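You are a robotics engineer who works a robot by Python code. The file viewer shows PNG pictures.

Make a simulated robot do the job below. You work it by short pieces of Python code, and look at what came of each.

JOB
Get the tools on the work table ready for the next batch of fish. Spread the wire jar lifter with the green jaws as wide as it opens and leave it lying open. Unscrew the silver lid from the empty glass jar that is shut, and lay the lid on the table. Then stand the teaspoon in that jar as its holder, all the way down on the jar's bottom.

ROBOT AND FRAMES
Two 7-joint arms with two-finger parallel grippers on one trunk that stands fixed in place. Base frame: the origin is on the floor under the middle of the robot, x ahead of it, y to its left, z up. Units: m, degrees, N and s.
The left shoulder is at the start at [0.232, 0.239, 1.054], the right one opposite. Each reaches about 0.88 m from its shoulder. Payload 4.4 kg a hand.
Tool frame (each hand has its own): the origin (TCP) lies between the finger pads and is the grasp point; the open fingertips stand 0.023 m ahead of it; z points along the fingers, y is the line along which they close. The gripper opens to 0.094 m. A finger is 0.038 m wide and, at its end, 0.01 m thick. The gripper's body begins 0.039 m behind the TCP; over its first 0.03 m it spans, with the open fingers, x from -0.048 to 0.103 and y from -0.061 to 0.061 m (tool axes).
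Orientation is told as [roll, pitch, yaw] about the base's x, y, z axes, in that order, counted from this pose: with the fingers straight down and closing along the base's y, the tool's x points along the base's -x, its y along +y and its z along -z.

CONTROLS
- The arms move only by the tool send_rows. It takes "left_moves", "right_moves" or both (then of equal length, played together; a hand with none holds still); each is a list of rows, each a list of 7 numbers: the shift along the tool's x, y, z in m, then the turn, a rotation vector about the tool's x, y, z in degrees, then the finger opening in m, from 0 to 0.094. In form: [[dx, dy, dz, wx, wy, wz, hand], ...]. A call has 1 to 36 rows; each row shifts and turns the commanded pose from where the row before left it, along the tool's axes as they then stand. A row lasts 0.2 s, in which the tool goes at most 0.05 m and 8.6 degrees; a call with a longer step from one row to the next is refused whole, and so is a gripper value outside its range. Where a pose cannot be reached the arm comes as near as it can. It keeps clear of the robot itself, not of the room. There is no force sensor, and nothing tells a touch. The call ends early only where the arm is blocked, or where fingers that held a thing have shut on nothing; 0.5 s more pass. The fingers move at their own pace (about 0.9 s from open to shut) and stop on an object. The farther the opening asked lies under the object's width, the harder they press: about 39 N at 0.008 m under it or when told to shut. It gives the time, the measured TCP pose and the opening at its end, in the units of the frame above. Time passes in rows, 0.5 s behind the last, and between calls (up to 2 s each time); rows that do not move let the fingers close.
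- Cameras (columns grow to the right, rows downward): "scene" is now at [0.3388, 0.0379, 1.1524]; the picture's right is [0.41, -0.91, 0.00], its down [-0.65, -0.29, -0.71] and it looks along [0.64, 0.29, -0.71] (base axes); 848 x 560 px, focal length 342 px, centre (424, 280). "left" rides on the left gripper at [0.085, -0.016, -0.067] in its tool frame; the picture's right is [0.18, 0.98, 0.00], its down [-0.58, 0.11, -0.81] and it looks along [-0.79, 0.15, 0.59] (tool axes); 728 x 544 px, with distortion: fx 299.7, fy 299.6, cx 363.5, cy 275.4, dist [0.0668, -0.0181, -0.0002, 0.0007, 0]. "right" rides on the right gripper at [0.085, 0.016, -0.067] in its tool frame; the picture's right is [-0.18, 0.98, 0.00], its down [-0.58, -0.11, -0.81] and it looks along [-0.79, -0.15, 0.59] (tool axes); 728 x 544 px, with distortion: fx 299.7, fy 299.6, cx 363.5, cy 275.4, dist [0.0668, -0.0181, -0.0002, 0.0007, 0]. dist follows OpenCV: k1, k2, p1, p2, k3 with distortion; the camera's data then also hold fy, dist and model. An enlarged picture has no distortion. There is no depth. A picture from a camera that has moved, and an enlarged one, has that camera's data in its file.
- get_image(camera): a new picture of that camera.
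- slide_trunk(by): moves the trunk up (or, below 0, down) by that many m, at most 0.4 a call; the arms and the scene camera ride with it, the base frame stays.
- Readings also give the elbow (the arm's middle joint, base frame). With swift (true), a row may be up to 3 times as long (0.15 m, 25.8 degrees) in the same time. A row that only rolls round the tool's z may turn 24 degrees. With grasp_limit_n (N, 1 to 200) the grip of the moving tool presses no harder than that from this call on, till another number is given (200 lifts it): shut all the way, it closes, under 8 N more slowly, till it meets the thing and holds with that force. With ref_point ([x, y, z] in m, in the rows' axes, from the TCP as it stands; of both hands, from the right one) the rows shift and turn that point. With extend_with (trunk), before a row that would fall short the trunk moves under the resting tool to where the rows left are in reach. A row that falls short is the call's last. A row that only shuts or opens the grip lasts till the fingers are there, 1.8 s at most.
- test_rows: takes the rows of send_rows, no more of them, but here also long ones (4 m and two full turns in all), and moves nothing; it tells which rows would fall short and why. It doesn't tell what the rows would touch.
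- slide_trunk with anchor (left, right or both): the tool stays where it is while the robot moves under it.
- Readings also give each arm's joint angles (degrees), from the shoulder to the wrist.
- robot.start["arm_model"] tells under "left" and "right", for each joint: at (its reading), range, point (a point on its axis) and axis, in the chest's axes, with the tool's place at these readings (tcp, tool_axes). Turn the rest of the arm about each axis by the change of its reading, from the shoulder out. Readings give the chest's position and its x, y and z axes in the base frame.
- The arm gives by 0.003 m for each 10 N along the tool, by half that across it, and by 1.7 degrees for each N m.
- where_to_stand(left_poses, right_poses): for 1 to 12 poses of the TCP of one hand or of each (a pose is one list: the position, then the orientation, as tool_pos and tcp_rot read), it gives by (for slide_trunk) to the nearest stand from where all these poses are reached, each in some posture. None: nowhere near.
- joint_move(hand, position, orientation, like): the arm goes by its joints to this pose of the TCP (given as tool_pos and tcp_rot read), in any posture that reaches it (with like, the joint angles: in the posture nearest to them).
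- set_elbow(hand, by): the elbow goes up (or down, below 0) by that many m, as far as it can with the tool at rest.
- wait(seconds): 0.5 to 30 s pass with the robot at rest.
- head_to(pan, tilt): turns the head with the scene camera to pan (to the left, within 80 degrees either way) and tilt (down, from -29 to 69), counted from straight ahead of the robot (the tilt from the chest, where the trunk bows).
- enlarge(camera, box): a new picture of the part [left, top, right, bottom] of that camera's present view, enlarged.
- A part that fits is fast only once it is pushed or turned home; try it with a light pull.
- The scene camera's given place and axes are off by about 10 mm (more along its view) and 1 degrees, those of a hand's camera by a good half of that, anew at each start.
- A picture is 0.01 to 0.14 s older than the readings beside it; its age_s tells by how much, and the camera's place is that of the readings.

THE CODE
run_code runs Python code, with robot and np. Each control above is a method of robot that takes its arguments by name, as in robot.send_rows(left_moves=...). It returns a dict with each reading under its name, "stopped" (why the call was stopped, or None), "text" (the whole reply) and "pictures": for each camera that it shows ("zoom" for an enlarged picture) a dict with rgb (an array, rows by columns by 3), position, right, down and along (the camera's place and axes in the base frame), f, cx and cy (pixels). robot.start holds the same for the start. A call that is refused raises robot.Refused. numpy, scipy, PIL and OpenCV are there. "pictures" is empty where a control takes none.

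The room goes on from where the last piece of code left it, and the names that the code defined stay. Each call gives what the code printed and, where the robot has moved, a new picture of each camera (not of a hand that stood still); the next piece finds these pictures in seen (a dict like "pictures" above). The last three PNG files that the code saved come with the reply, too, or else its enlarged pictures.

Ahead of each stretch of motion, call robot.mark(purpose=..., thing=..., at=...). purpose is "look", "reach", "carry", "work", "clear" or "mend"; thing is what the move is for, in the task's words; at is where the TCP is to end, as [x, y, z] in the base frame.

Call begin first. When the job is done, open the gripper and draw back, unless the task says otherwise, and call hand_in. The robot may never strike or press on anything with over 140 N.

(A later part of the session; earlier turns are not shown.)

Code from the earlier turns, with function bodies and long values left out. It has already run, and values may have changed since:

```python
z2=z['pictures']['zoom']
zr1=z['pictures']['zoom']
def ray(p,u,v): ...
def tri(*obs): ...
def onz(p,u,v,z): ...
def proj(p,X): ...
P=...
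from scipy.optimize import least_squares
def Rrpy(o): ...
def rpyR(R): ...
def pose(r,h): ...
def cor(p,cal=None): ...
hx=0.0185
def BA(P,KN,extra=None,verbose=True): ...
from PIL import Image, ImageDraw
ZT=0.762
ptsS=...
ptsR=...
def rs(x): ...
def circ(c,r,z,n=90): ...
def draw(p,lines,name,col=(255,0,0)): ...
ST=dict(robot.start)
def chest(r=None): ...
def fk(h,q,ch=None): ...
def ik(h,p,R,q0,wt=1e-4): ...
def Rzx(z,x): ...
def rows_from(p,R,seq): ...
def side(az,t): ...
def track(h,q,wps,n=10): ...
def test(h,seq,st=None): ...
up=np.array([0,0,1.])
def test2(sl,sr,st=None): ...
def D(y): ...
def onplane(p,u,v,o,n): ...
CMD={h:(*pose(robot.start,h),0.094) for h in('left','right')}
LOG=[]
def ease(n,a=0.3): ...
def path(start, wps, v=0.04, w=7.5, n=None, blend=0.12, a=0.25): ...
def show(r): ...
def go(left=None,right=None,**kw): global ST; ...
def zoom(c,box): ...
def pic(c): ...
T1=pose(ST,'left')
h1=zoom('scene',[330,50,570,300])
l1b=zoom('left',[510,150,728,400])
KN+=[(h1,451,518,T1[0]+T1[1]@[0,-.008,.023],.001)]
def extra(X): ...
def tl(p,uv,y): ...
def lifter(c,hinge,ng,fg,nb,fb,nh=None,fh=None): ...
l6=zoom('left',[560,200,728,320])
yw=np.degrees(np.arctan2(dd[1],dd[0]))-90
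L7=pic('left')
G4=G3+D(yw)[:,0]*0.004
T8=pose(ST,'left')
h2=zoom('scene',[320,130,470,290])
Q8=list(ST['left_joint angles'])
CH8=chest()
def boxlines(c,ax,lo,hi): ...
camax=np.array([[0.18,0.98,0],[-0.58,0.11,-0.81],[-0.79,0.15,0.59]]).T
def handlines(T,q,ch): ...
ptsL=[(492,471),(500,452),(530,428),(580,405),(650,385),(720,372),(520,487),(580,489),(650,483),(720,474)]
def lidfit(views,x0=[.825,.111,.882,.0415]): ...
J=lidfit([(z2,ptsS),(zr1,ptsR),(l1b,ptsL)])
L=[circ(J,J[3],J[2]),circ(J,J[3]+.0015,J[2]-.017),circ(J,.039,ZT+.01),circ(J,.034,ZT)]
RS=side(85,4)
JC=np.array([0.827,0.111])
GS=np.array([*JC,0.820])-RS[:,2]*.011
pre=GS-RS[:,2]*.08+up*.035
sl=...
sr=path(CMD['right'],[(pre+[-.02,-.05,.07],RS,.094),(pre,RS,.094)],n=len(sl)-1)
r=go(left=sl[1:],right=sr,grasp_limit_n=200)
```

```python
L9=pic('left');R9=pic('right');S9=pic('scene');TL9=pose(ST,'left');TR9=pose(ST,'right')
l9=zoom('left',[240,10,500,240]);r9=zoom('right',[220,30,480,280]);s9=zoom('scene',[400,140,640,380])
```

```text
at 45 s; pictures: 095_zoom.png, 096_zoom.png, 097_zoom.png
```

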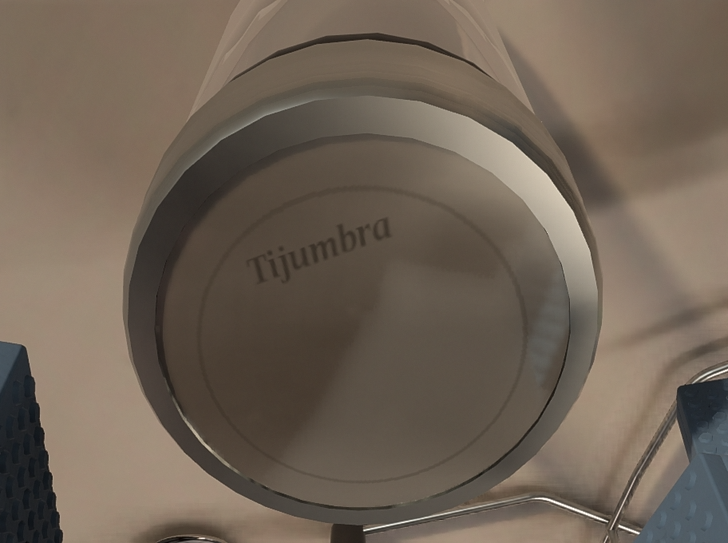

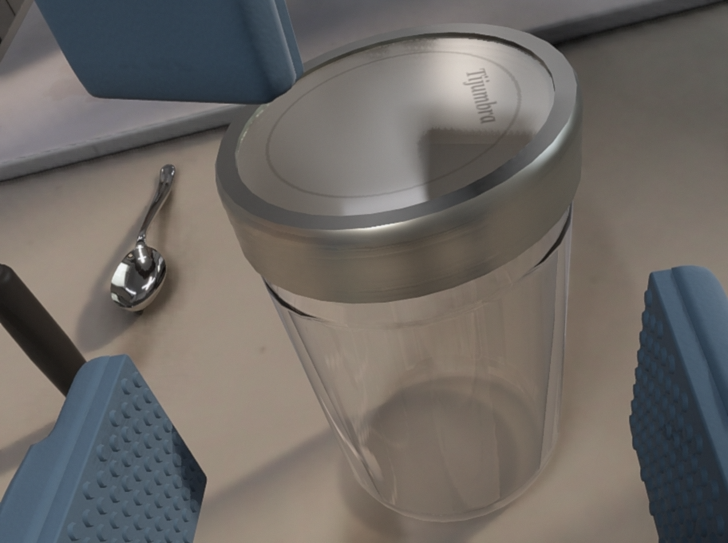

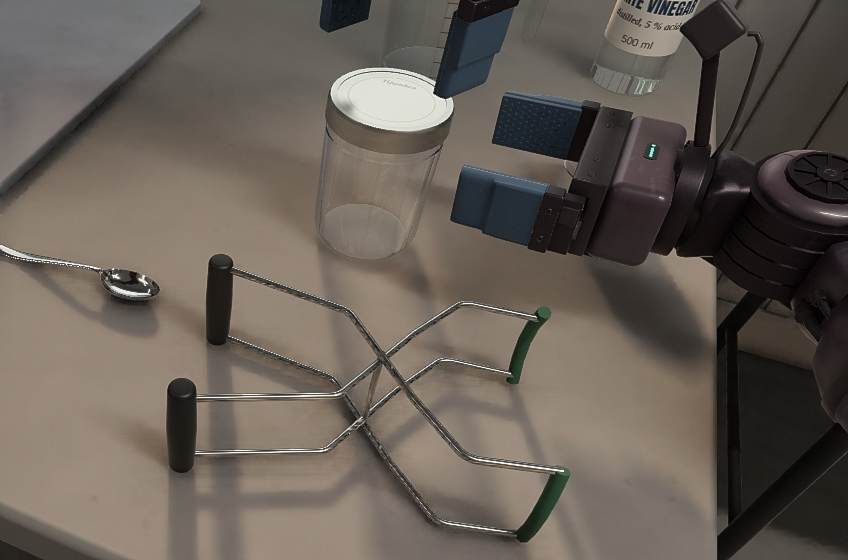

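```python
for k in('lid centre','lid text'): P.pop(k,None)
P['T']=[(l9,264,283),(r9,467,74),(z2,416,124)]
P['a']=[(l9,392,238),(r9,482,124),(z2,480,139)]
P['spoon tip']+= [(L7,621,127),(l6,113,315),(r9,130,309)]
P['spoon neck']+=[(l6,590,192),(r9,142,238)]
P['spoon end']+=[(r9,169,165)]
P['hB']=[(s9,221,260),(R9,181,159),(L9,363,284)]
P['hA']=[(s9,182,386),(R9,50,203),(L9,408,326)]
P['fb2']=[(s9,462,303),(R9,78,414)]
KN+=[(s9,505,93,TR9[0]+TR9[1]@[hx,w,.023],.001) for w in[.0478]]+[(s9,492,143,TR9[0]+TR9[1]@[-hx,.0478,.023],.001),(L9,499,176,TR9[0]+TR9[1]@[-hx,-.0478,.023],.001)]
X=BA(P,KN,extra)
ringL=[(199,343),(211,273),(250,222),(300,195),(363,186),(430,199),(480,232),(515,285),(526,335),(513,395),(470,449),(420,473),(363,481),(300,471),(245,439),(212,395)]
ringR=[(267,152),(282,115),(330,79),(385,57),(440,51),(490,60),(521,98),(508,130),(465,166),(410,189),(350,197),(295,187)]
ringS=[(338,150),(360,121),(420,111),(480,126),(520,168),(500,197),(447,206),(380,191)]
J=lidfit([(l9,ringL),(r9,ringR),(z2,ringS)],[.827,.111,.88,.03])
L=[circ(J,J[3],J[2]),circ(J,.0415,J[2]+.001),circ(J,.0425,J[2]-.016),circ(J,.0385,ZT+.01),circ(J,.0415,J[2]-.027)]
draw(cor(l9),L,'a.png');draw(cor(r9),L,'b.png');draw(cor(z2),L,'c.png')
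```

```text
scene [ 0.0014  0.0046 -0.0178] [-0.8983  0.7956 -0.84  ]
left [-0.0006 -0.001   0.0066] [ 0.0621 -0.3457 -0.2101]
right [-0.0001  0.0022 -0.0102] [-1.0243 -0.2738 -0.9138]
near handle top [0.5716 0.1531 0.8302] [0.001  0.0006 0.0014] [0.0, 0.0]
hinge top [0.6308 0.052  0.8249] [0.0012 0.0008 0.0014] [0.0002, 0.0002]
hinge bot [0.6271 0.0521 0.7699] [0.0006 0.0008 0.0012] [0.0006, 0.001, 0.0007]
near green top [ 0.6199 -0.0572  0.8278] [0.0006 0.0009 0.0009] [0.0003, 0.0009, 0.0007]
far green top [ 0.6926 -0.038   0.8266] [0.0009 0.0006 0.001 ] [0.0004, 0.0003, 0.0002]
far bend top [0.6927 0.0086 0.821 ] [0.001  0.0006 0.0011] [0.0004, 0.0002, 0.0002]
far bend bot [0.6935 0.0088 0.7675] [0.001  0.0007 0.0013] [0.0004, 0.0007, 0.0004]
near bend top [ 0.5973 -0.018   0.8268] [0.0005 0.0008 0.0008] [0.0003, 0.0005, 0.0002]
near bend bot [ 0.5975 -0.0175  0.7634] [0.0005 0.0008 0.0011] [0.0003, 0.0012, 0.001]
nearH bend top [0.5975 0.0713 0.8222] [0.0005 0.0006 0.0009] [0.0002, 0.0002, 0.0002]
nearH bend bot [0.5975 0.0711 0.7706] [0.0005 0.0006 0.0011] [0.0001, 0.0006, 0.0005]
farH bend top [0.6466 0.0852 0.8271] [0.0013 0.0007 0.0015] [0.0003, 0.0003]
farH bend bot [0.6466 0.0847 0.7668] [0.0007 0.0007 0.0014] [0.0002, 0.0008, 0.0007]
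spoon tip [0.6917 0.2212 0.769 ] [0.0005 0.0004 0.0006] [0.0015, 0.0007, 0.0003, 0.001, 0.0006]
spoon end [0.6912 0.3611 0.759 ] [0.0009 0.001  0.001 ] [0.0012, 0.001, 0.0006]
spoon neck [0.6919 0.2684 0.77  ] [0.0007 0.0005 0.0006] [0.0008, 0.0014, 0.0012, 0.0025]
board corner [0.5337 0.3982 0.7688] [0.0019 0.0019 0.0034] [0.0001, 0.0001]
board corner2 [1.1371 0.3907 0.7687] [0.0082 0.0031 0.0037] [0.0013, 0.0013]
weight top [1.3788 0.3409 0.8034] [0.015  0.0062 0.0057] [0.001, 0.001]
timer mark [ 0.9186 -0.0425  0.7897] [0.0026 0.0014 0.0017] [0.0001, 0.0001]
table corner [ 0.5039 -0.148   0.7591] [0.0008 0.0014 0.0015] [0.0, 0.0]
far handle top [0.6279 0.1682 0.8324] [0.0009 0.0004 0.0017] [0.0001, 0.0001]
T [0.8484 0.1199 0.8812] [0.0004 0.0004 0.0005] [0.0005, 0.0009, 0.0012]
a [0.8484 0.0981 0.8812] [0.0004 0.0004 0.0005] [0.0004, 0.0009, 0.0012]
hB [0.6786 0.1687 0.8296] [0.0009 0.0008 0.0009] [0.0007, 0.0017, 0.0018]
hA [0.5761 0.1476 0.8283] [0.0009 0.0007 0.0009] [0.0004, 0.0018, 0.0019]
fb2 [ 0.7012 -0.0189  0.8497] [0.001  0.0009 0.001 ] [0.0201, 0.0201]
cost 193.82759073069695
[0.8297 0.1097 0.8809 0.0289] [-2.1  1.8  4.6  3.1  0.3  0.3 -1.  -2.   1.   3.7  5.9  2.3 -0.7 -0.5 -0.1 -0.9 -2.  -3.  -3.7 -0.8 -1.1 -0.8 -2.1 -4.1 -3.7 -2.3 -2.2 -1.4  1.8
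 -1.4 -1.9 -2.4  1.   4.5  3.9  2.8]
at 45 s; pictures: a.png, b.png, c.png
```

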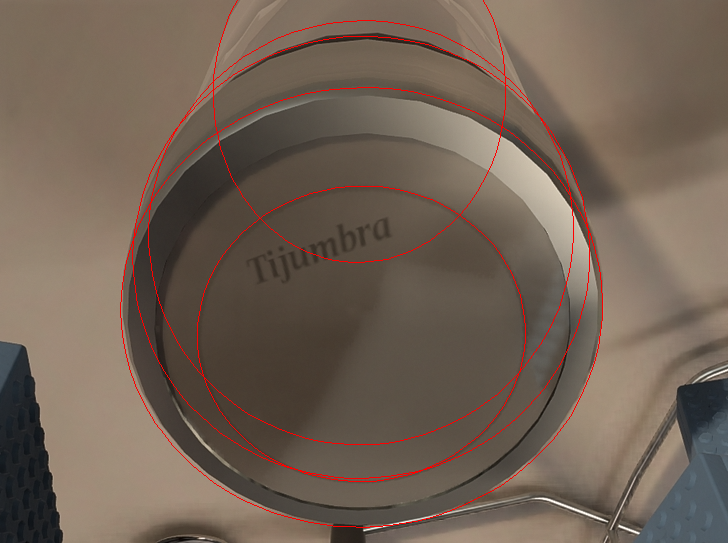

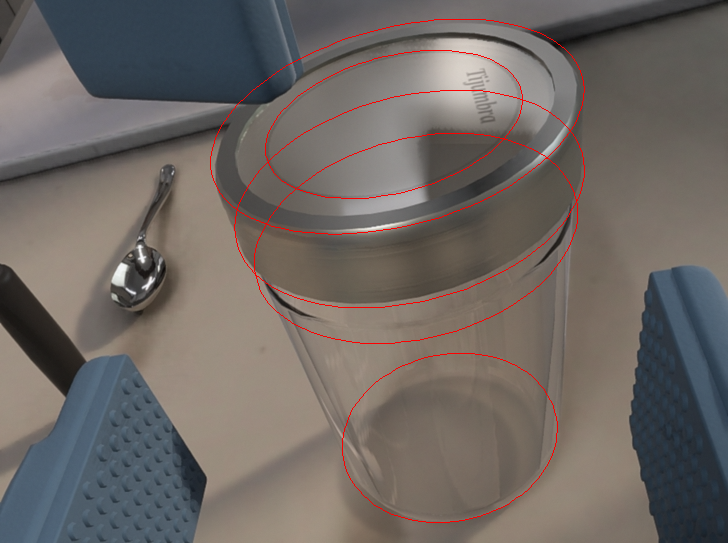

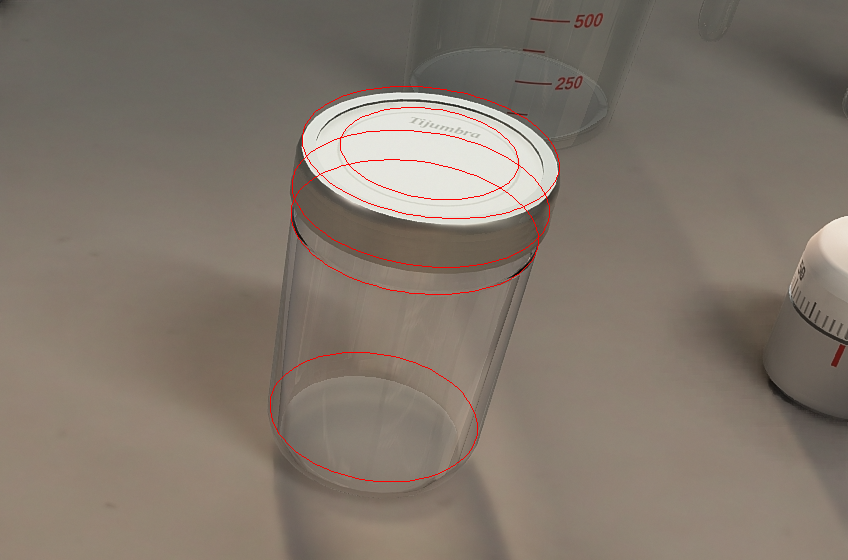

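```python
P['fb2']=[(s9,441,360),(R9,78,414)]
X=BA(P,KN,extra)
J=lidfit([(l9,ringL),(r9,ringR)],[.827,.111,.88,.03])
JC=J[:2].copy();GS=np.array([*JC,0.820])-RS[:,2]*.011
q=np.array(ST['right_joint angles']);a,B,pts=fk('right',q);print(a,pts[3:])
def armclear(h,q):
    a,B,pts=fk(h,q);wr=pts[5];fa=pts[4]-wr;fa/=np.linalg.norm(fa);o=[]
    for s_,r_ in[(0,.05),(.09,.058),(.13,.069),(.19,.058),(.26,.042)]:
        c=wr+fa*s_;nt=np.array([max(c[0],.5),max(c[1],-.146),.761]);o.append((round(np.linalg.norm(c-nt)-r_,3),round(np.linalg.norm(c-[.72,-.022,.83])-r_,3)))
    return o,pts[3],pts[4]
q2=track('right',q,[(GS,RS)]);print(armclear('right',q2))
```

```text
scene [ 0.0013  0.0045 -0.0177] [-0.9075  0.796  -0.8533]
left [-0.0006 -0.001   0.0065] [ 0.0604 -0.3429 -0.2123]
right [-0.0002  0.0024 -0.0101] [-0.9953 -0.2615 -0.8924]
near handle top [0.5716 0.1531 0.8302] [0.001  0.0006 0.0014] [0.0, 0.0]
hinge top [0.6308 0.052  0.8249] [0.0012 0.0008 0.0014] [0.0002, 0.0002]
hinge bot [0.6271 0.0522 0.77  ] [0.0006 0.0008 0.0012] [0.0006, 0.001, 0.0007]
near green top [ 0.6199 -0.0571  0.8279] [0.0006 0.0009 0.0009] [0.0003, 0.0009, 0.0007]
far green top [ 0.6925 -0.0379  0.8267] [0.0009 0.0006 0.001 ] [0.0004, 0.0003, 0.0002]
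far bend top [0.6927 0.0087 0.8211] [0.001  0.0006 0.0011] [0.0003, 0.0002, 0.0002]
far bend bot [0.6934 0.0089 0.7676] [0.001  0.0007 0.0013] [0.0004, 0.0007, 0.0004]
near bend top [ 0.5973 -0.018   0.8269] [0.0005 0.0008 0.0008] [0.0003, 0.0005, 0.0002]
near bend bot [ 0.5975 -0.0175  0.7634] [0.0005 0.0008 0.0011] [0.0003, 0.0012, 0.001]
nearH bend top [0.5975 0.0713 0.8223] [0.0005 0.0006 0.0009] [0.0002, 0.0002, 0.0002]
nearH bend bot [0.5975 0.0711 0.7706] [0.0005 0.0006 0.0011] [0.0001, 0.0006, 0.0005]
farH bend top [0.6466 0.0852 0.8271] [0.0013 0.0007 0.0015] [0.0003, 0.0003]
farH bend bot [0.6466 0.0847 0.7668] [0.0007 0.0007 0.0014] [0.0002, 0.0008, 0.0007]
spoon tip [0.6918 0.2213 0.769 ] [0.0005 0.0004 0.0006] [0.0015, 0.0007, 0.0003, 0.0009, 0.0006]
spoon end [0.6913 0.3612 0.759 ] [0.0009 0.001  0.001 ] [0.0012, 0.0011, 0.0006]
spoon neck [0.6919 0.2685 0.77  ] [0.0007 0.0005 0.0006] [0.0009, 0.0014, 0.0012, 0.0026]
board corner [0.5337 0.3982 0.7688] [0.0019 0.0019 0.0034] [0.0001, 0.0001]
board corner2 [1.1371 0.3907 0.7687] [0.0082 0.0031 0.0037] [0.0014, 0.0014]
weight top [1.379  0.3411 0.8032] [0.015  0.0062 0.0057] [0.0009, 0.0009]
timer mark [ 0.9185 -0.0425  0.7898] [0.0026 0.0014 0.0017] [0.0001, 0.0001]
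table corner [ 0.5039 -0.148   0.7592] [0.0008 0.0014 0.0015] [0.0, 0.0]
far handle top [0.6279 0.1682 0.8325] [0.0009 0.0004 0.0017] [0.0001, 0.0001]
T [0.8484 0.1199 0.8811] [0.0004 0.0004 0.0005] [0.0004, 0.0008, 0.0012]
a [0.8484 0.0981 0.8812] [0.0004 0.0004 0.0005] [0.0004, 0.0009, 0.0012]
hB [0.6786 0.1688 0.8296] [0.0009 0.0008 0.0009] [0.0007, 0.0018, 0.0018]
hA [0.5761 0.1476 0.8283] [0.0009 0.0007 0.0009] [0.0004, 0.0018, 0.0019]
fb2 [ 0.6734 -0.0126  0.8266] [0.001 0.001 0.001] [0.0176, 0.0176]
cost 178.0956329761101
[0.8297 0.1096 0.881  0.0289] [-1.9  1.9  4.6  3.1  0.2  0.2 -1.1 -2.1  0.9  3.7  6.   2.4 -0.5 -0.3  0.2 -0.6 -1.5 -3.1 -4.  -1.2 -1.6 -1.5 -2.5 -3.9 -3.1 -1.5 -1.4 -0.5]
[0.8195 0.0215 0.862 ] [[ 0.5391 -0.3608  0.8742]
 [ 0.6377 -0.3029  0.8625]
 [ 0.8063 -0.1395  0.8728]
 [ 0.8108 -0.0849  0.8691]]
right [0.829 0.099 0.821] [ -0.  86. -95.] [ 90.  29. -47.  63. 138. -41.  93.] 0.0 0.0 elbow [ 0.5499 -0.2851  0.8581]
([(np.float64(0.021), np.float64(0.053)), (np.float64(0.015), np.float64(0.049)), (np.float64(0.005), np.float64(0.062)), (np.float64(0.031), np.float64(0.12)), (np.float64(0.082), np.float64(0.198))], array([ 0.5499, -0.2851,  0.8581]), array([ 0.6464, -0.2263,  0.8367]))
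at 45 s; pictures: none, as the robot has not moved
```

```python
P.pop('fb2');X=BA(P,KN,extra,verbose=False)
J=lidfit([(l9,ringL),(r9,ringR)],[.827,.111,.88,.03])
ZT=0.760
JC=J[:2].copy();GS=np.array([*JC,0.820])-RS[:,2]*.011
robot.mark(purpose='reach',thing='glass jar',at=[float(v) for v in GS])
r=robot.set_elbow(hand='right',by=0.08);ST={**ST,**r};show(ST)
q=np.array(ST['right_joint angles']);q2=track('right',q,[(GS,RS)]);print(armclear('right',q2))
```

```text
[0.83   0.1098 0.8812 0.029 ] [-2.6  1.5  4.4  2.9  0.  -0.2 -1.7 -2.8  0.1  2.9  5.1  1.6 -1.4 -1.2 -0.7 -1.5  0.4 -1.5 -2.7 -0.1 -0.5 -0.2 -1.  -2.9 -2.4 -0.8 -0.6  0.8]
t 46.0 stopped None
left [0.8269 0.1098 0.9344] [-0.1, 0.1, 149.9] w 0.0934 err [-0.0001 -0.0012 -0.0006] [ 0.  -0.1 -0.1] [115.3, 49.8, -61.4, 76.7, 84.2, -98.9, -158.2] [0.5927, 0.3602, 1.0462]
right [0.8197 0.0219 0.861 ] [-2.4, 86.0, -97.2] w 0.0941 err [ 0.0006  0.0013 -0.0003] [0.  0.2 0.2] [94.1, 45.8, -59.9, 75.1, 160.1, -37.1, 85.9] [0.5542, -0.3727, 0.9188]
right [0.829 0.099 0.821] [ -0.  86. -95.] [ 96.  34. -61.  63. 159. -37.  82.] 0.0 0.0 elbow [ 0.5678 -0.2977  0.8935]
([(np.float64(0.021), np.float64(0.053)), (np.float64(0.026), np.float64(0.056)), (np.float64(0.021), np.float64(0.069)), (np.float64(0.055), np.float64(0.127)), (np.float64(0.111), np.float64(0.206))], array([ 0.5678, -0.2977,  0.8935]), array([ 0.6605, -0.2362,  0.8647]))
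at 46 s; pictures: scene
```

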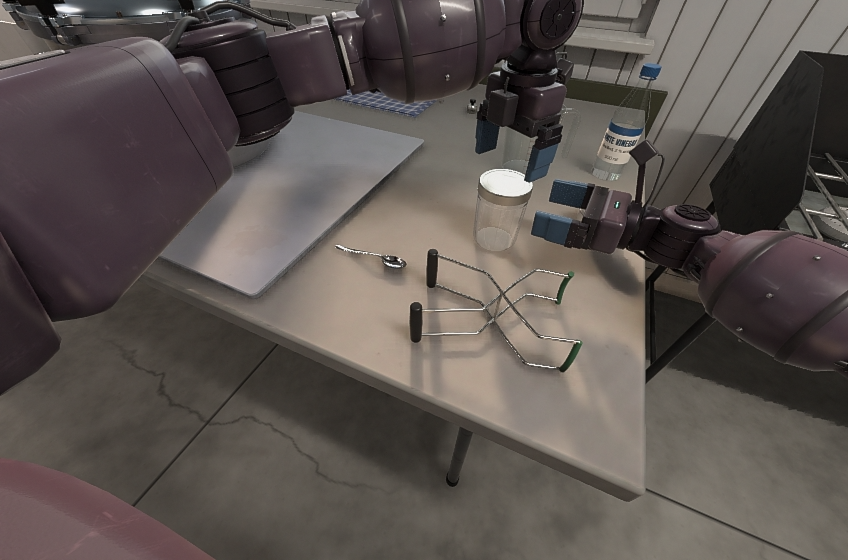

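```python
sr=path(CMD['right'],[(GS-RS[:,2]*.045+up*.006,RS,.094),(GS,RS,.094)],v=.016)
robot.mark(purpose='reach',thing='glass jar',at=[float(v) for v in GS])
r=go(right=sr)
print(armclear('right',np.array(ST['right_joint angles'])))
s10=zoom('scene',[430,60,720,320])
```

```text
t 48.1 stopped None
left [0.8269 0.1101 0.9344] [-0.1, 0.1, 149.9] w 0.0934 err [-0.0001 -0.0009 -0.0006] [ 0.  -0.1 -0.1] [115.3, 49.8, -61.4, 76.8, 84.2, -99.0, -158.2] [0.5927, 0.3602, 1.0462]
right [0.8296 0.1    0.8193] [-2.6, 86.0, -97.3] w 0.0941 err [ 0.0006  0.0011 -0.0015] [0.  0.2 0.3] [90.1, 29.4, -47.9, 62.9, 139.4, -40.8, 92.3] [0.5509, -0.2844, 0.8574]
([(np.float64(0.021), np.float64(0.053)), (np.float64(0.015), np.float64(0.049)), (np.float64(0.006), np.float64(0.062)), (np.float64(0.032), np.float64(0.119)), (np.float64(0.083), np.float64(0.197))], array([ 0.5518, -0.2851,  0.8605]), array([ 0.648 , -0.2261,  0.8386]))
at 48 s; pictures: scene, right, 101_zoom.png
```

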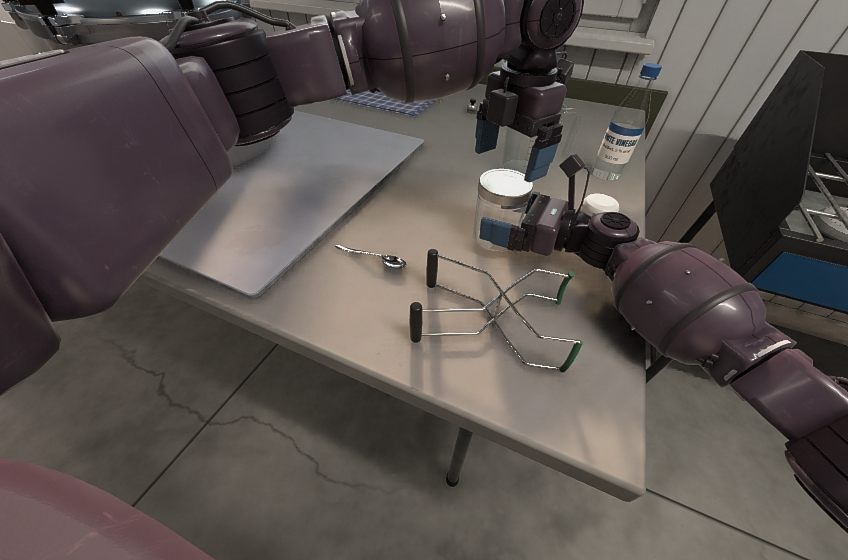

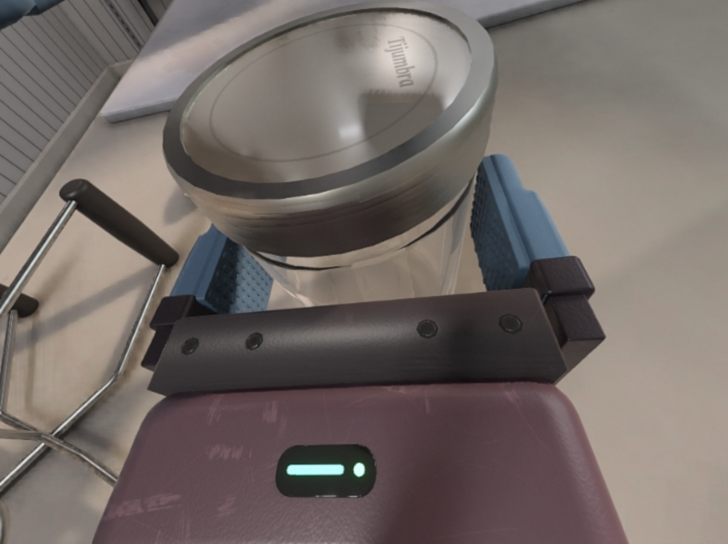

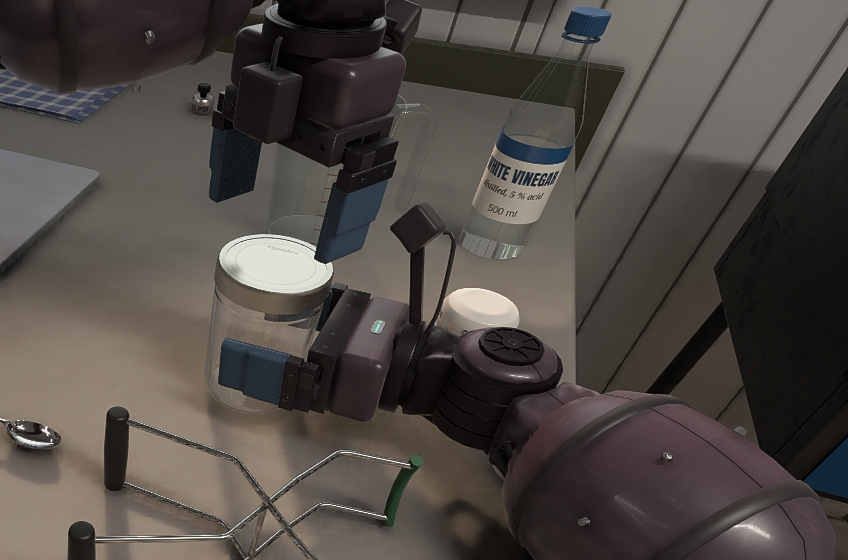

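```python
R10=pic('right');TR10=pose(ST,'right')
L=[circ(J,J[3],J[2]),circ(J,.0405,J[2]+.001),circ(J,.042,J[2]-.015)]
draw(cor(R10),L,'a.png')
c=cor(R10)
Tt,aa=onz(c,387,41,J[2]),onz(c,399,88,J[2]);print(Tt-X['T'],aa-X['a'])
print(TR10[1].T@(np.array([*JC,.82])-TR10[0]))
if np.linalg.norm((Tt-X['T'])[:2])<0.003:
    robot.mark(purpose='reach',thing='glass jar',at=[float(v) for v in GS])
    r=go(right=[(GS,RS,0.0)],grasp_limit_n=200)
    l11=zoom('left',[240,10,500,240]);draw(cor(l11),L,'b.png')
```

```text
[-0.0021  0.0008 -0.0002] [-0.002   0.0003 -0.0002]
[ 0.0014 -0.0004  0.0098]
t 49.1 stopped None
left [0.8267 0.1099 0.9352] [-0.1, 0.2, 149.9] w 0.0934 err [-0.0003 -0.0011  0.0002] [-0.  -0.2 -0.1] [115.4, 49.8, -61.4, 76.8, 84.2, -99.0, -158.2] [0.5927, 0.3602, 1.0462]
right [0.8293 0.1001 0.8198] [-4.1, 86.1, -99.3] w 0.0787 err [ 0.0003  0.0012 -0.001 ] [ 0.1  0.3 -0.2] [90.0, 29.5, -47.9, 63.2, 139.3, -40.2, 92.6] [0.551, -0.2866, 0.8576]
at 49 s; pictures: scene, right, a.png, b.png
```

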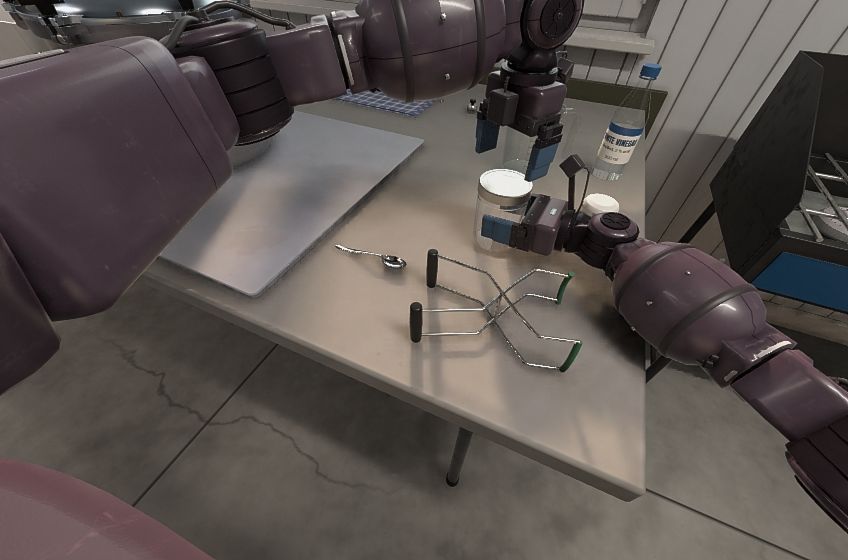

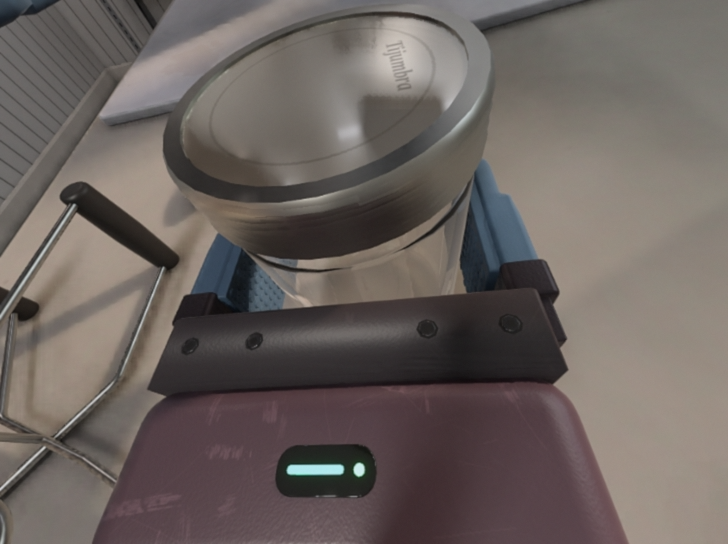

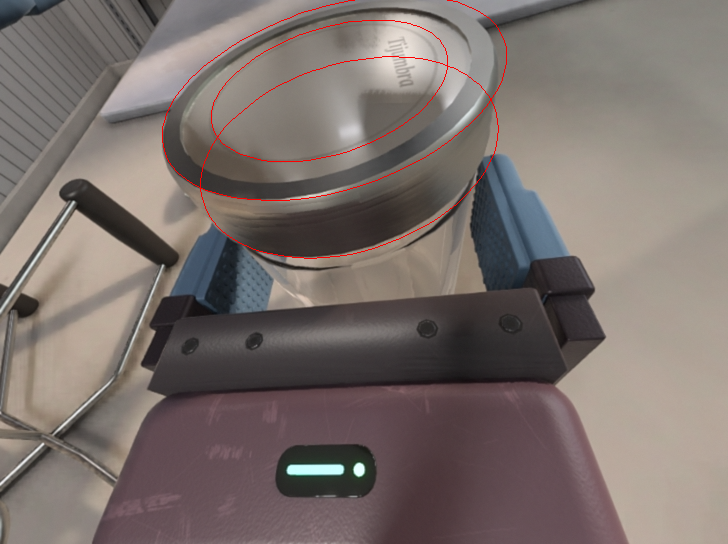

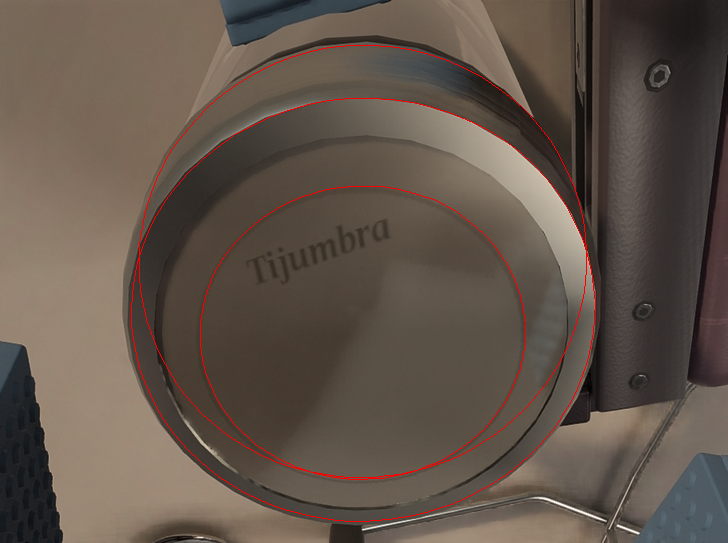

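```python
GL=np.array([0.8292,0.1103,0.890])
robot.mark(purpose='reach',thing='silver lid',at=[float(v) for v in GL])
r=go(left=path(CMD['left'],[(GL+up*.022,D(-213),.094),(GL,D(-214),.094)],v=.012))
l12=zoom('left',[180,60,560,360]);s12=zoom('scene',[440,100,620,270])
```

```text
t 50.8 stopped None
left [0.829  0.1101 0.8903] [-0.1, 0.0, 146.3] w 0.0934 err [-0.0002 -0.0002  0.0003] [ 0.1 -0.1  0.3] [111.9, 48.8, -62.3, 76.2, 81.9, -95.5, -162.4] [0.5916, 0.3604, 1.024]
right [0.8293 0.1001 0.8198] [-4.1, 86.1, -99.3] w 0.0787 err [ 0.0003  0.0012 -0.001 ] [ 0.1  0.3 -0.2] [90.0, 29.5, -47.8, 63.2, 139.3, -40.2, 92.6] [0.551, -0.2866, 0.8576]
at 51 s; pictures: scene, left, 108_zoom.png, 109_zoom.png
```

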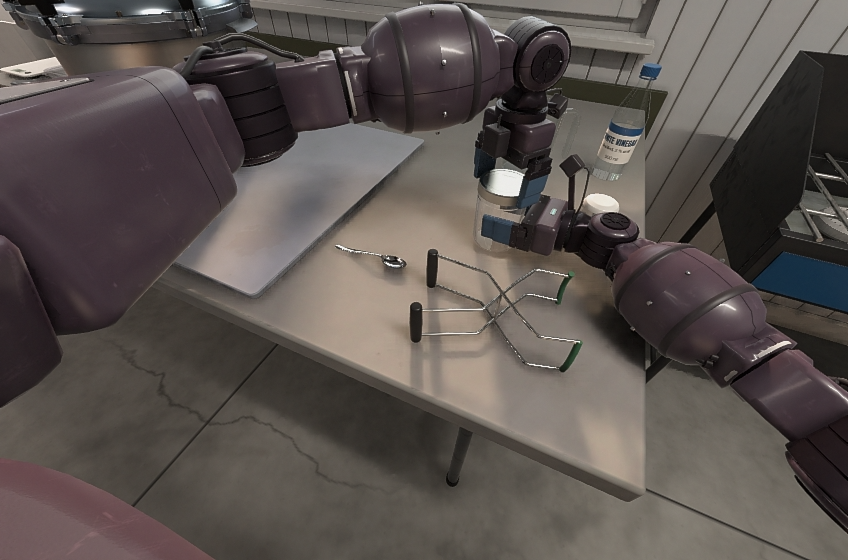

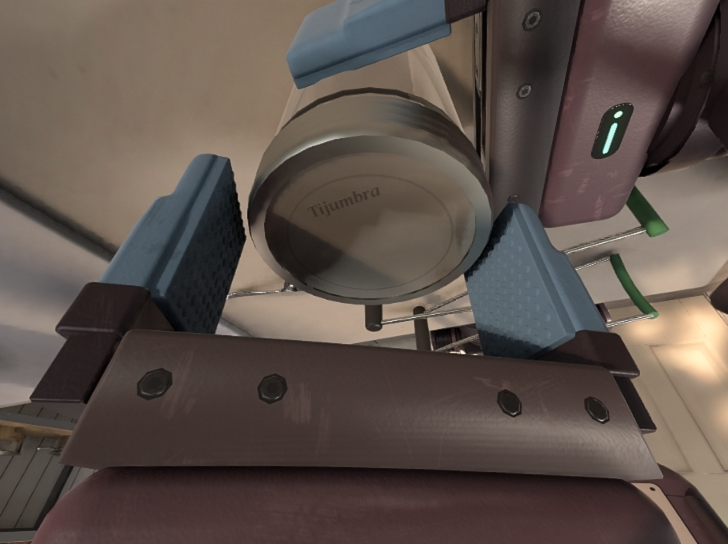

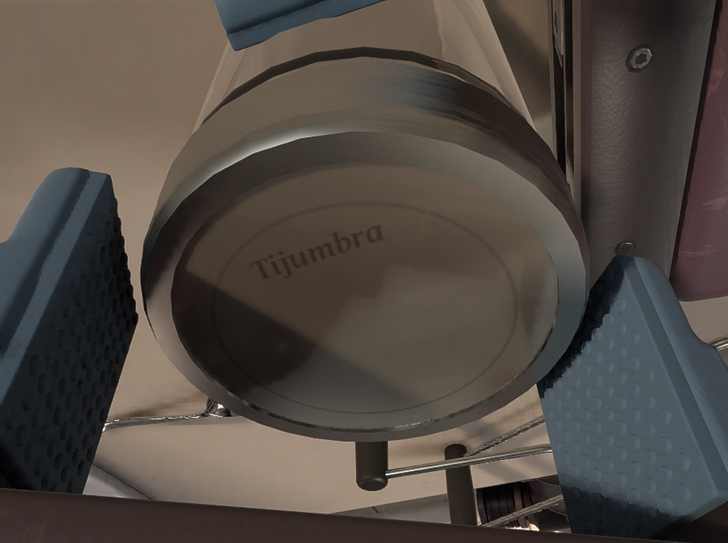

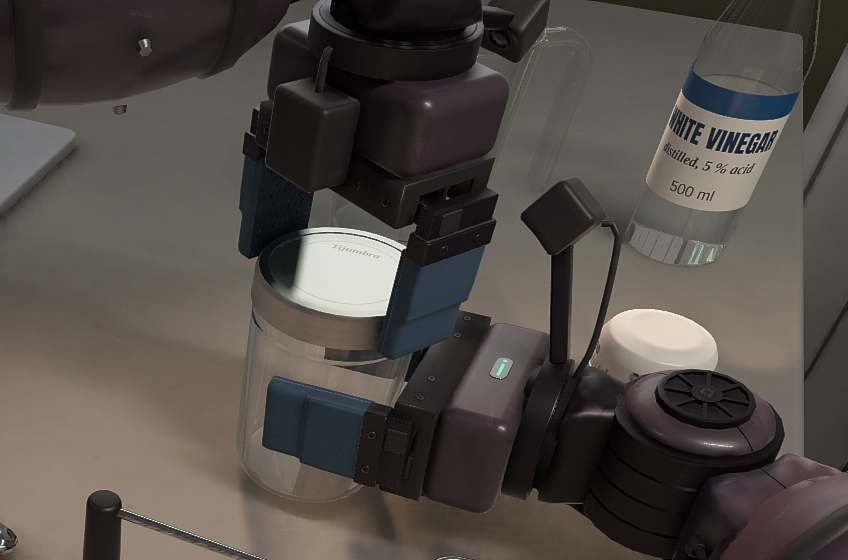

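```python
ring12=[(213,310),(228,258),(280,218),(365,202),(440,213),(500,257),(517,315),(495,368),(440,402),(365,413),(290,398),(235,360)]
c=cor(l12);pp=np.array([onz(c,u,v,J[2])[:2] for u,v in ring12])
s=least_squares(lambda x:np.linalg.norm(pp-x[:2],axis=1)-x[2],[.83,.11,.03]);print(s.x)
tp,tR=pose(ST,'right')
for uv,y in[((521,214),.006),((556,254),.006),((560,181),.006)]:
    p=onplane(s12,*uv,tp+tR@[0,y,0],tR[:,1]);print(p,np.linalg.norm(p[:2]-GL[:2]))
if np.linalg.norm(s.x[:2]-GL[:2])<.002:
    robot.mark(purpose='work',thing='silver lid',at=[float(v) for v in GL])
    def screw(y): return (GL+up*0.004*(y+214)/360,D(y),0.0)
    r=go(left=[screw(-214)]+[screw(y) for y in(-212,-208,-202,-194,-186,-178,-170,-162,-154)],grasp_limit_n=200)
    R13=pic('right');Image.fromarray(R13['rgb']).save('r.png');s13=zoom('scene',[440,100,620,270]);Image.fromarray(s13['rgb']).save('s.png')
```

```text
[0.828  0.1102 0.0294]
[0.8304 0.0402 0.9244] 0.07006496122968742
[0.8285 0.0207 0.911 ] 0.08955274190865033
[0.8295 0.0292 0.9424] 0.08105503412320625
t 53.6 stopped None
left [0.83   0.1101 0.8914] [0.0, -0.4, -153.8] w 0.0866 err [ 0.0008 -0.0002  0.0007] [-0.2  0.4  0.2] [110.5, 47.9, -59.4, 75.9, 80.2, -97.4, -102.9] [0.5897, 0.3552, 1.0163]
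right [0.8293 0.0998 0.8216] [-7.0, 86.0, -101.8] w 0.0787 err [0.0003 0.0009 0.0008] [0.1 0.5 0.2] [90.1, 29.4, -47.9, 63.0, 139.3, -40.4, 92.8] [0.55, -0.2851, 0.8598]
at 54 s; pictures: scene, left, r.png, s.png
```

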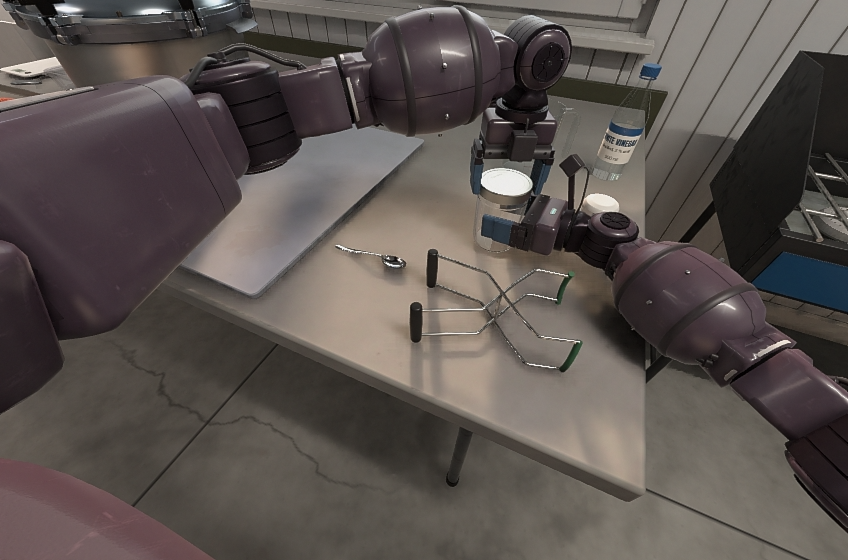

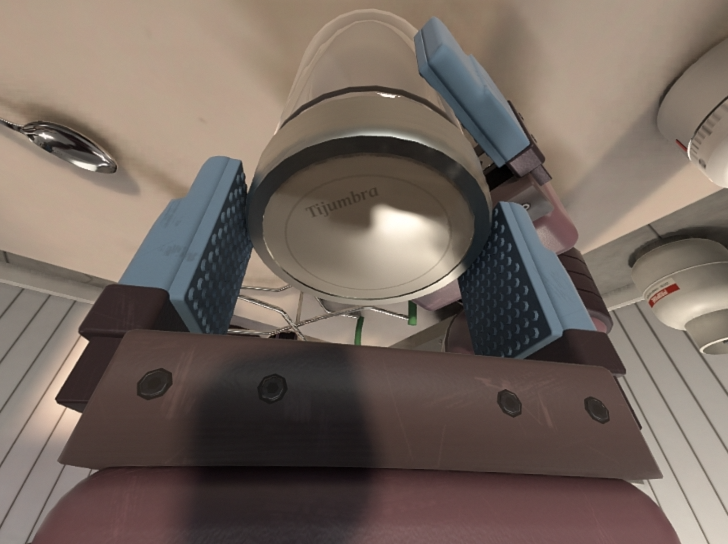

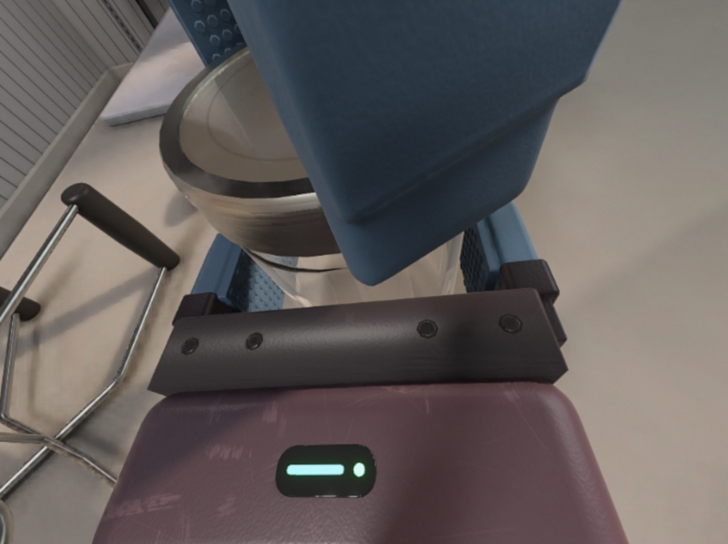

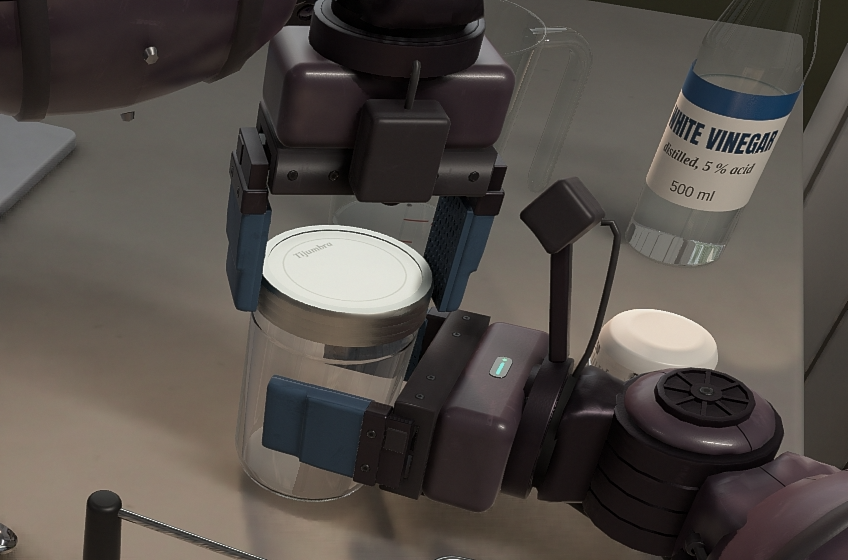

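```python
print(LOG[-1]['text'])
test('left',[screw(y) for y in range(-140,121,20)])
for dz in (.05,.1,.15,.2):
    print(dz);test('left',[(GL+up*dz,D(-154),0)]+[(GL+up*dz,D(y),0) for y in range(-140,21,10)])
d=np.abs(s13['rgb'].astype(int)-s12['rgb'].astype(int))
Image.fromarray(np.hstack([s12['rgb'][280:520,220:440],s13['rgb'][280:520,220:440]])).resize((1320,720),Image.LANCZOS).save('a.png')
```

```text
time_s: 53.6
left_tool_pos: [0.83, 0.1101, 0.8914]
left_tcp_rot: [0.0, -0.4, -153.8]
left_width: 0.0866
left_joint angles: [110.5, 47.9, -59.4, 75.9, 80.2, -97.4, -102.9]
left_elbow: [0.5897, 0.3552, 1.0163]
right_tool_pos: [0.8293, 0.0998, 0.8216]
right_tcp_rot: [-7.0, 86.0, -101.8]
right_width: 0.0787
right_joint angles: [90.1, 29.4, -47.9, 63.0, 139.3, -40.4, 92.8]
right_elbow: [0.55, -0.2851, 0.8598]
left joints allow a turn about the tool's z of: [70.0, -280.0]
trunk travel left (down, up): [-0.073, 0.316]
chest position: [0.1876, 0.0004, 1.0639]
chest axes: [[0.7962, 0.0, -0.605], [0.0, 1.0, 0.0], [0.605, 0.0, 0.7962]]
head pan, tilt: [24.4, 45.1]
left every row is in reach
0.05
left every row is in reach
0.1
left every row is in reach
0.15
left every row is in reach
0.2
left every row is in reach
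at 54 s; pictures: scene, a.png
```

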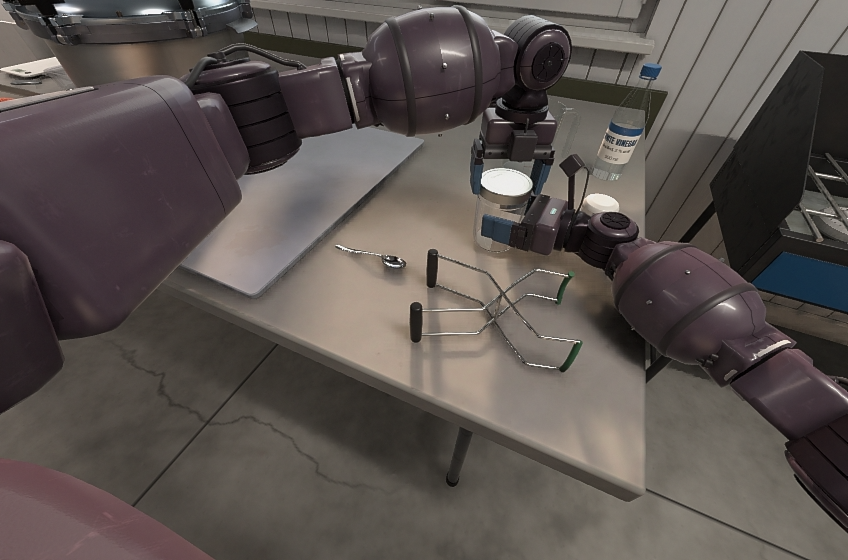

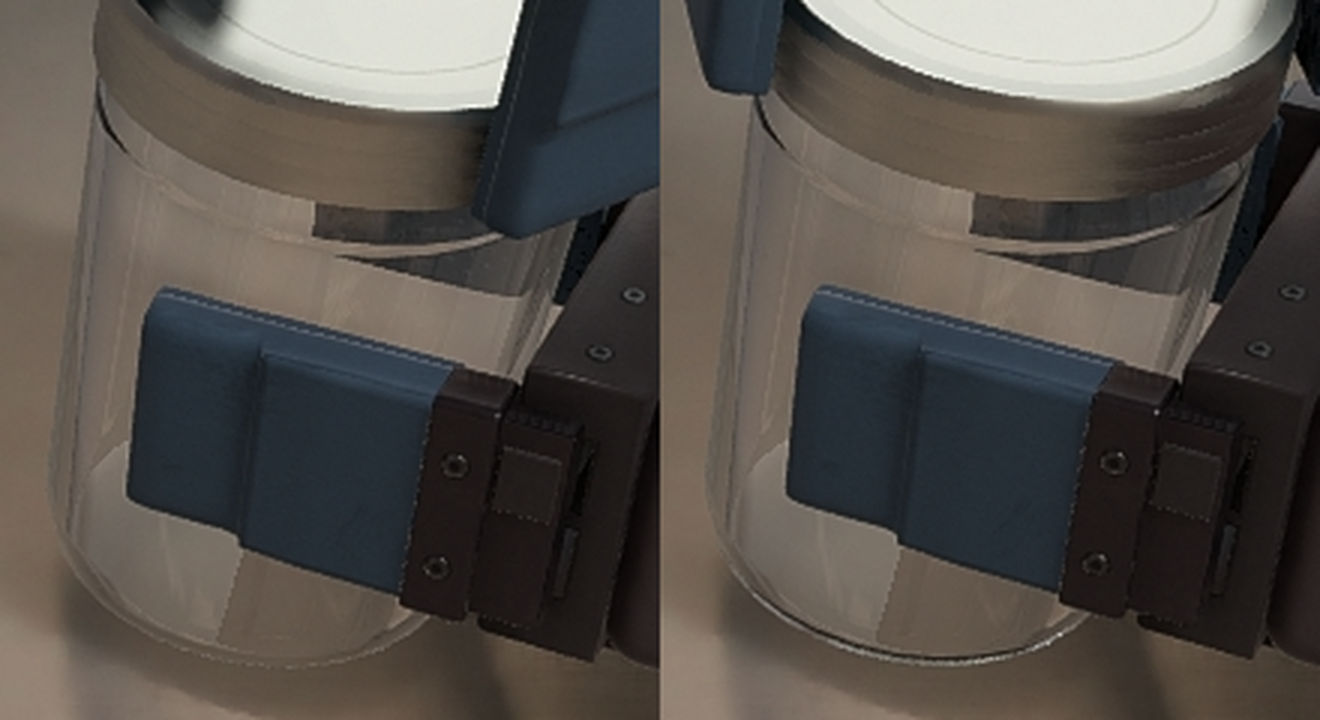

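```python
import itertools
def camclear(q):
    a,B,pts=fk('left',q);wr=pts[5];fa=pts[4]-wr;fa/=np.linalg.norm(fa);m=9
    for k in itertools.product(np.linspace(-.01,.01,5),(-.01,0,.01),(-.028,-.018,-.008)):
        p=a+B@(np.array([.085,-.016,-.067])+camax@np.array(k))-wr
        s_=p@fa;m=min(m,np.linalg.norm(p-s_*fa)-np.interp(s_,[.05,.07,.09,.11,.13,.19],[.037,.047,.055,.060,.063,.055]))
    return round(m,4)
for l in LOG[:2]: print(l['left_joint angles'],camclear(l['left_joint angles']))
q=np.array(Q8,float);q2,_=ik('left',[.627,.167,.895],D(-80),q);print(q2,camclear(q2))
q=np.array(ST['left_joint angles'])
for j7 in(-40,-30,-20,-10,0,10,20): q[6]=j7;print(j7,camclear(q))
```

```text
[103.2, 61.4, -59.7, 122.2, 85.4, -96.4, 7.6] 0.0034
[96.9, 59.1, -63.7, 120.4, 76.6, -91.8, 6.9] 0.0122
[ 98.9219  70.1512 -54.6917 123.4023  87.0485 -96.0911  -4.5643] -0.001
-40 0.013
-30 0.0023
-20 -0.0033
-10 -0.0036
0 -0.0029
10 0.0035
20 0.0146
at 54 s; pictures: none, as the robot has not moved
```

```python
test('left',[(GL+np.array([0,-d,0]),D(-180),.087) for d in np.arange(0,.06,.005)])
test('left',[(GL+np.array([0,0,-d]),D(-180),.087) for d in np.arange(0,.06,.005)])
test('left',[screw(y) for y in(-100,0,100)]+[(GL+np.array([0,0,-d]),D(95),.087) for d in np.arange(0,.04,.005)])
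```

```text
left every row is in reach
left every row is in reach
left every row is in reach
at 54 s; pictures: scene
```

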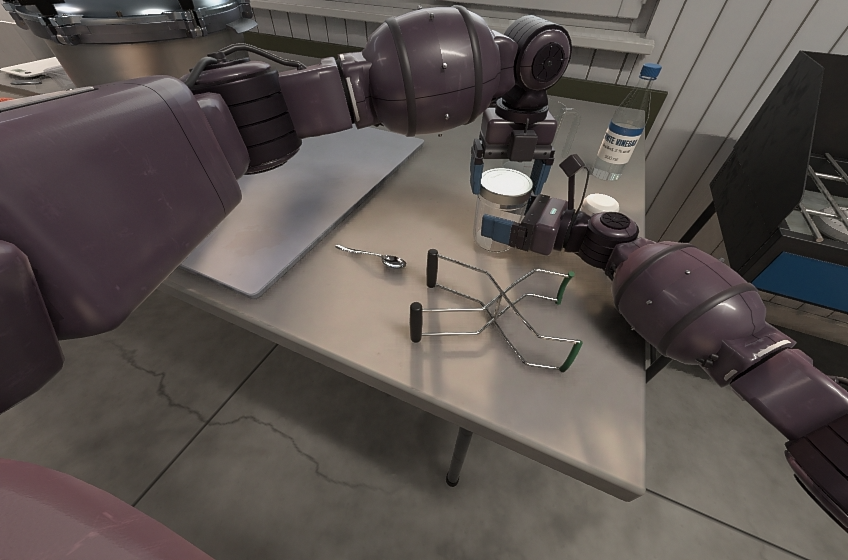

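```python
def screw(y): return (GL+up*(0.0055*(y+214)/360-0.0004),D(y),0.0)
robot.mark(purpose='work',thing='silver lid',at=[float(v) for v in screw(60)[0]])
r=go(left=[screw(y) for y in np.arange(-146,-89,8)])
r=robot.set_elbow(hand='left',by=0.06);ST={**ST,**r};show(ST)
q=np.array(ST['left_joint angles']);q[6]=-10;print(camclear(q))
p0=screw(-90)[0]
r=go(left=[(p0,D(y),0.0) for y in(-76,-61,-46,-32)]+[screw(y) for y in np.arange(-24,57,8)])
R14=pic('right');Image.fromarray(R14['rgb']).save('r.png');s14=zoom('scene',[440,100,620,270]);Image.fromarray(s14['rgb']).save('s.png')
```

```text
t 55.6 stopped None
left [0.8287 0.1104 0.8915] [0.1, -0.2, -89.8] w 0.0866 err [-0.0005  0.0001  0.    ] [-0.2 -0.1  0.2] [108.8, 47.2, -56.6, 76.1, 78.1, -98.7, -39.1] [0.5874, 0.3566, 1.0065]
right [0.8288 0.1001 0.8216] [-1.8, 86.0, -96.8] w 0.0787 err [-0.0002  0.0012  0.0008] [ 0.   0.1 -0. ] [89.9, 29.2, -47.9, 62.8, 139.3, -40.5, 92.4] [0.5526, -0.288, 0.8598]
t 56.5 stopped None
left [0.8289 0.1099 0.8914] [0.0, -0.1, -89.9] w 0.0866 err [-0.0003 -0.0004 -0.0001] [-0.1 -0.   0.1] [118.4, 51.1, -73.9, 76.5, 89.7, -88.9, -37.9] [0.5901, 0.3628, 1.0597]
right [0.829  0.0997 0.8216] [-3.1, 86.0, -98.0] w 0.0787 err [-0.      0.0008  0.0008] [0.  0.2 0.1] [90.1, 29.4, -48.0, 63.1, 139.2, -40.4, 92.7] [0.5539, -0.2855, 0.858]
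0.0145
t 59.9 stopped None
left [0.8297 0.11   0.8956] [-0.1, -0.3, 56.1] w 0.0866 err [ 0.0005 -0.0003  0.0019] [ 0.2 -0.3  0.1] [118.7, 51.0, -74.5, 76.1, 89.9, -88.9, 107.8] [0.5928, 0.3634, 1.0622]
right [0.829  0.0994 0.8215] [-4.9, 86.0, -99.7] w 0.0787 err [-0.      0.0005  0.0007] [0.  0.3 0.2] [89.9, 29.2, -47.8, 62.6, 139.4, -40.8, 92.4] [0.5544, -0.2867, 0.8624]
at 60 s; pictures: scene, left, r.png, s.png
```

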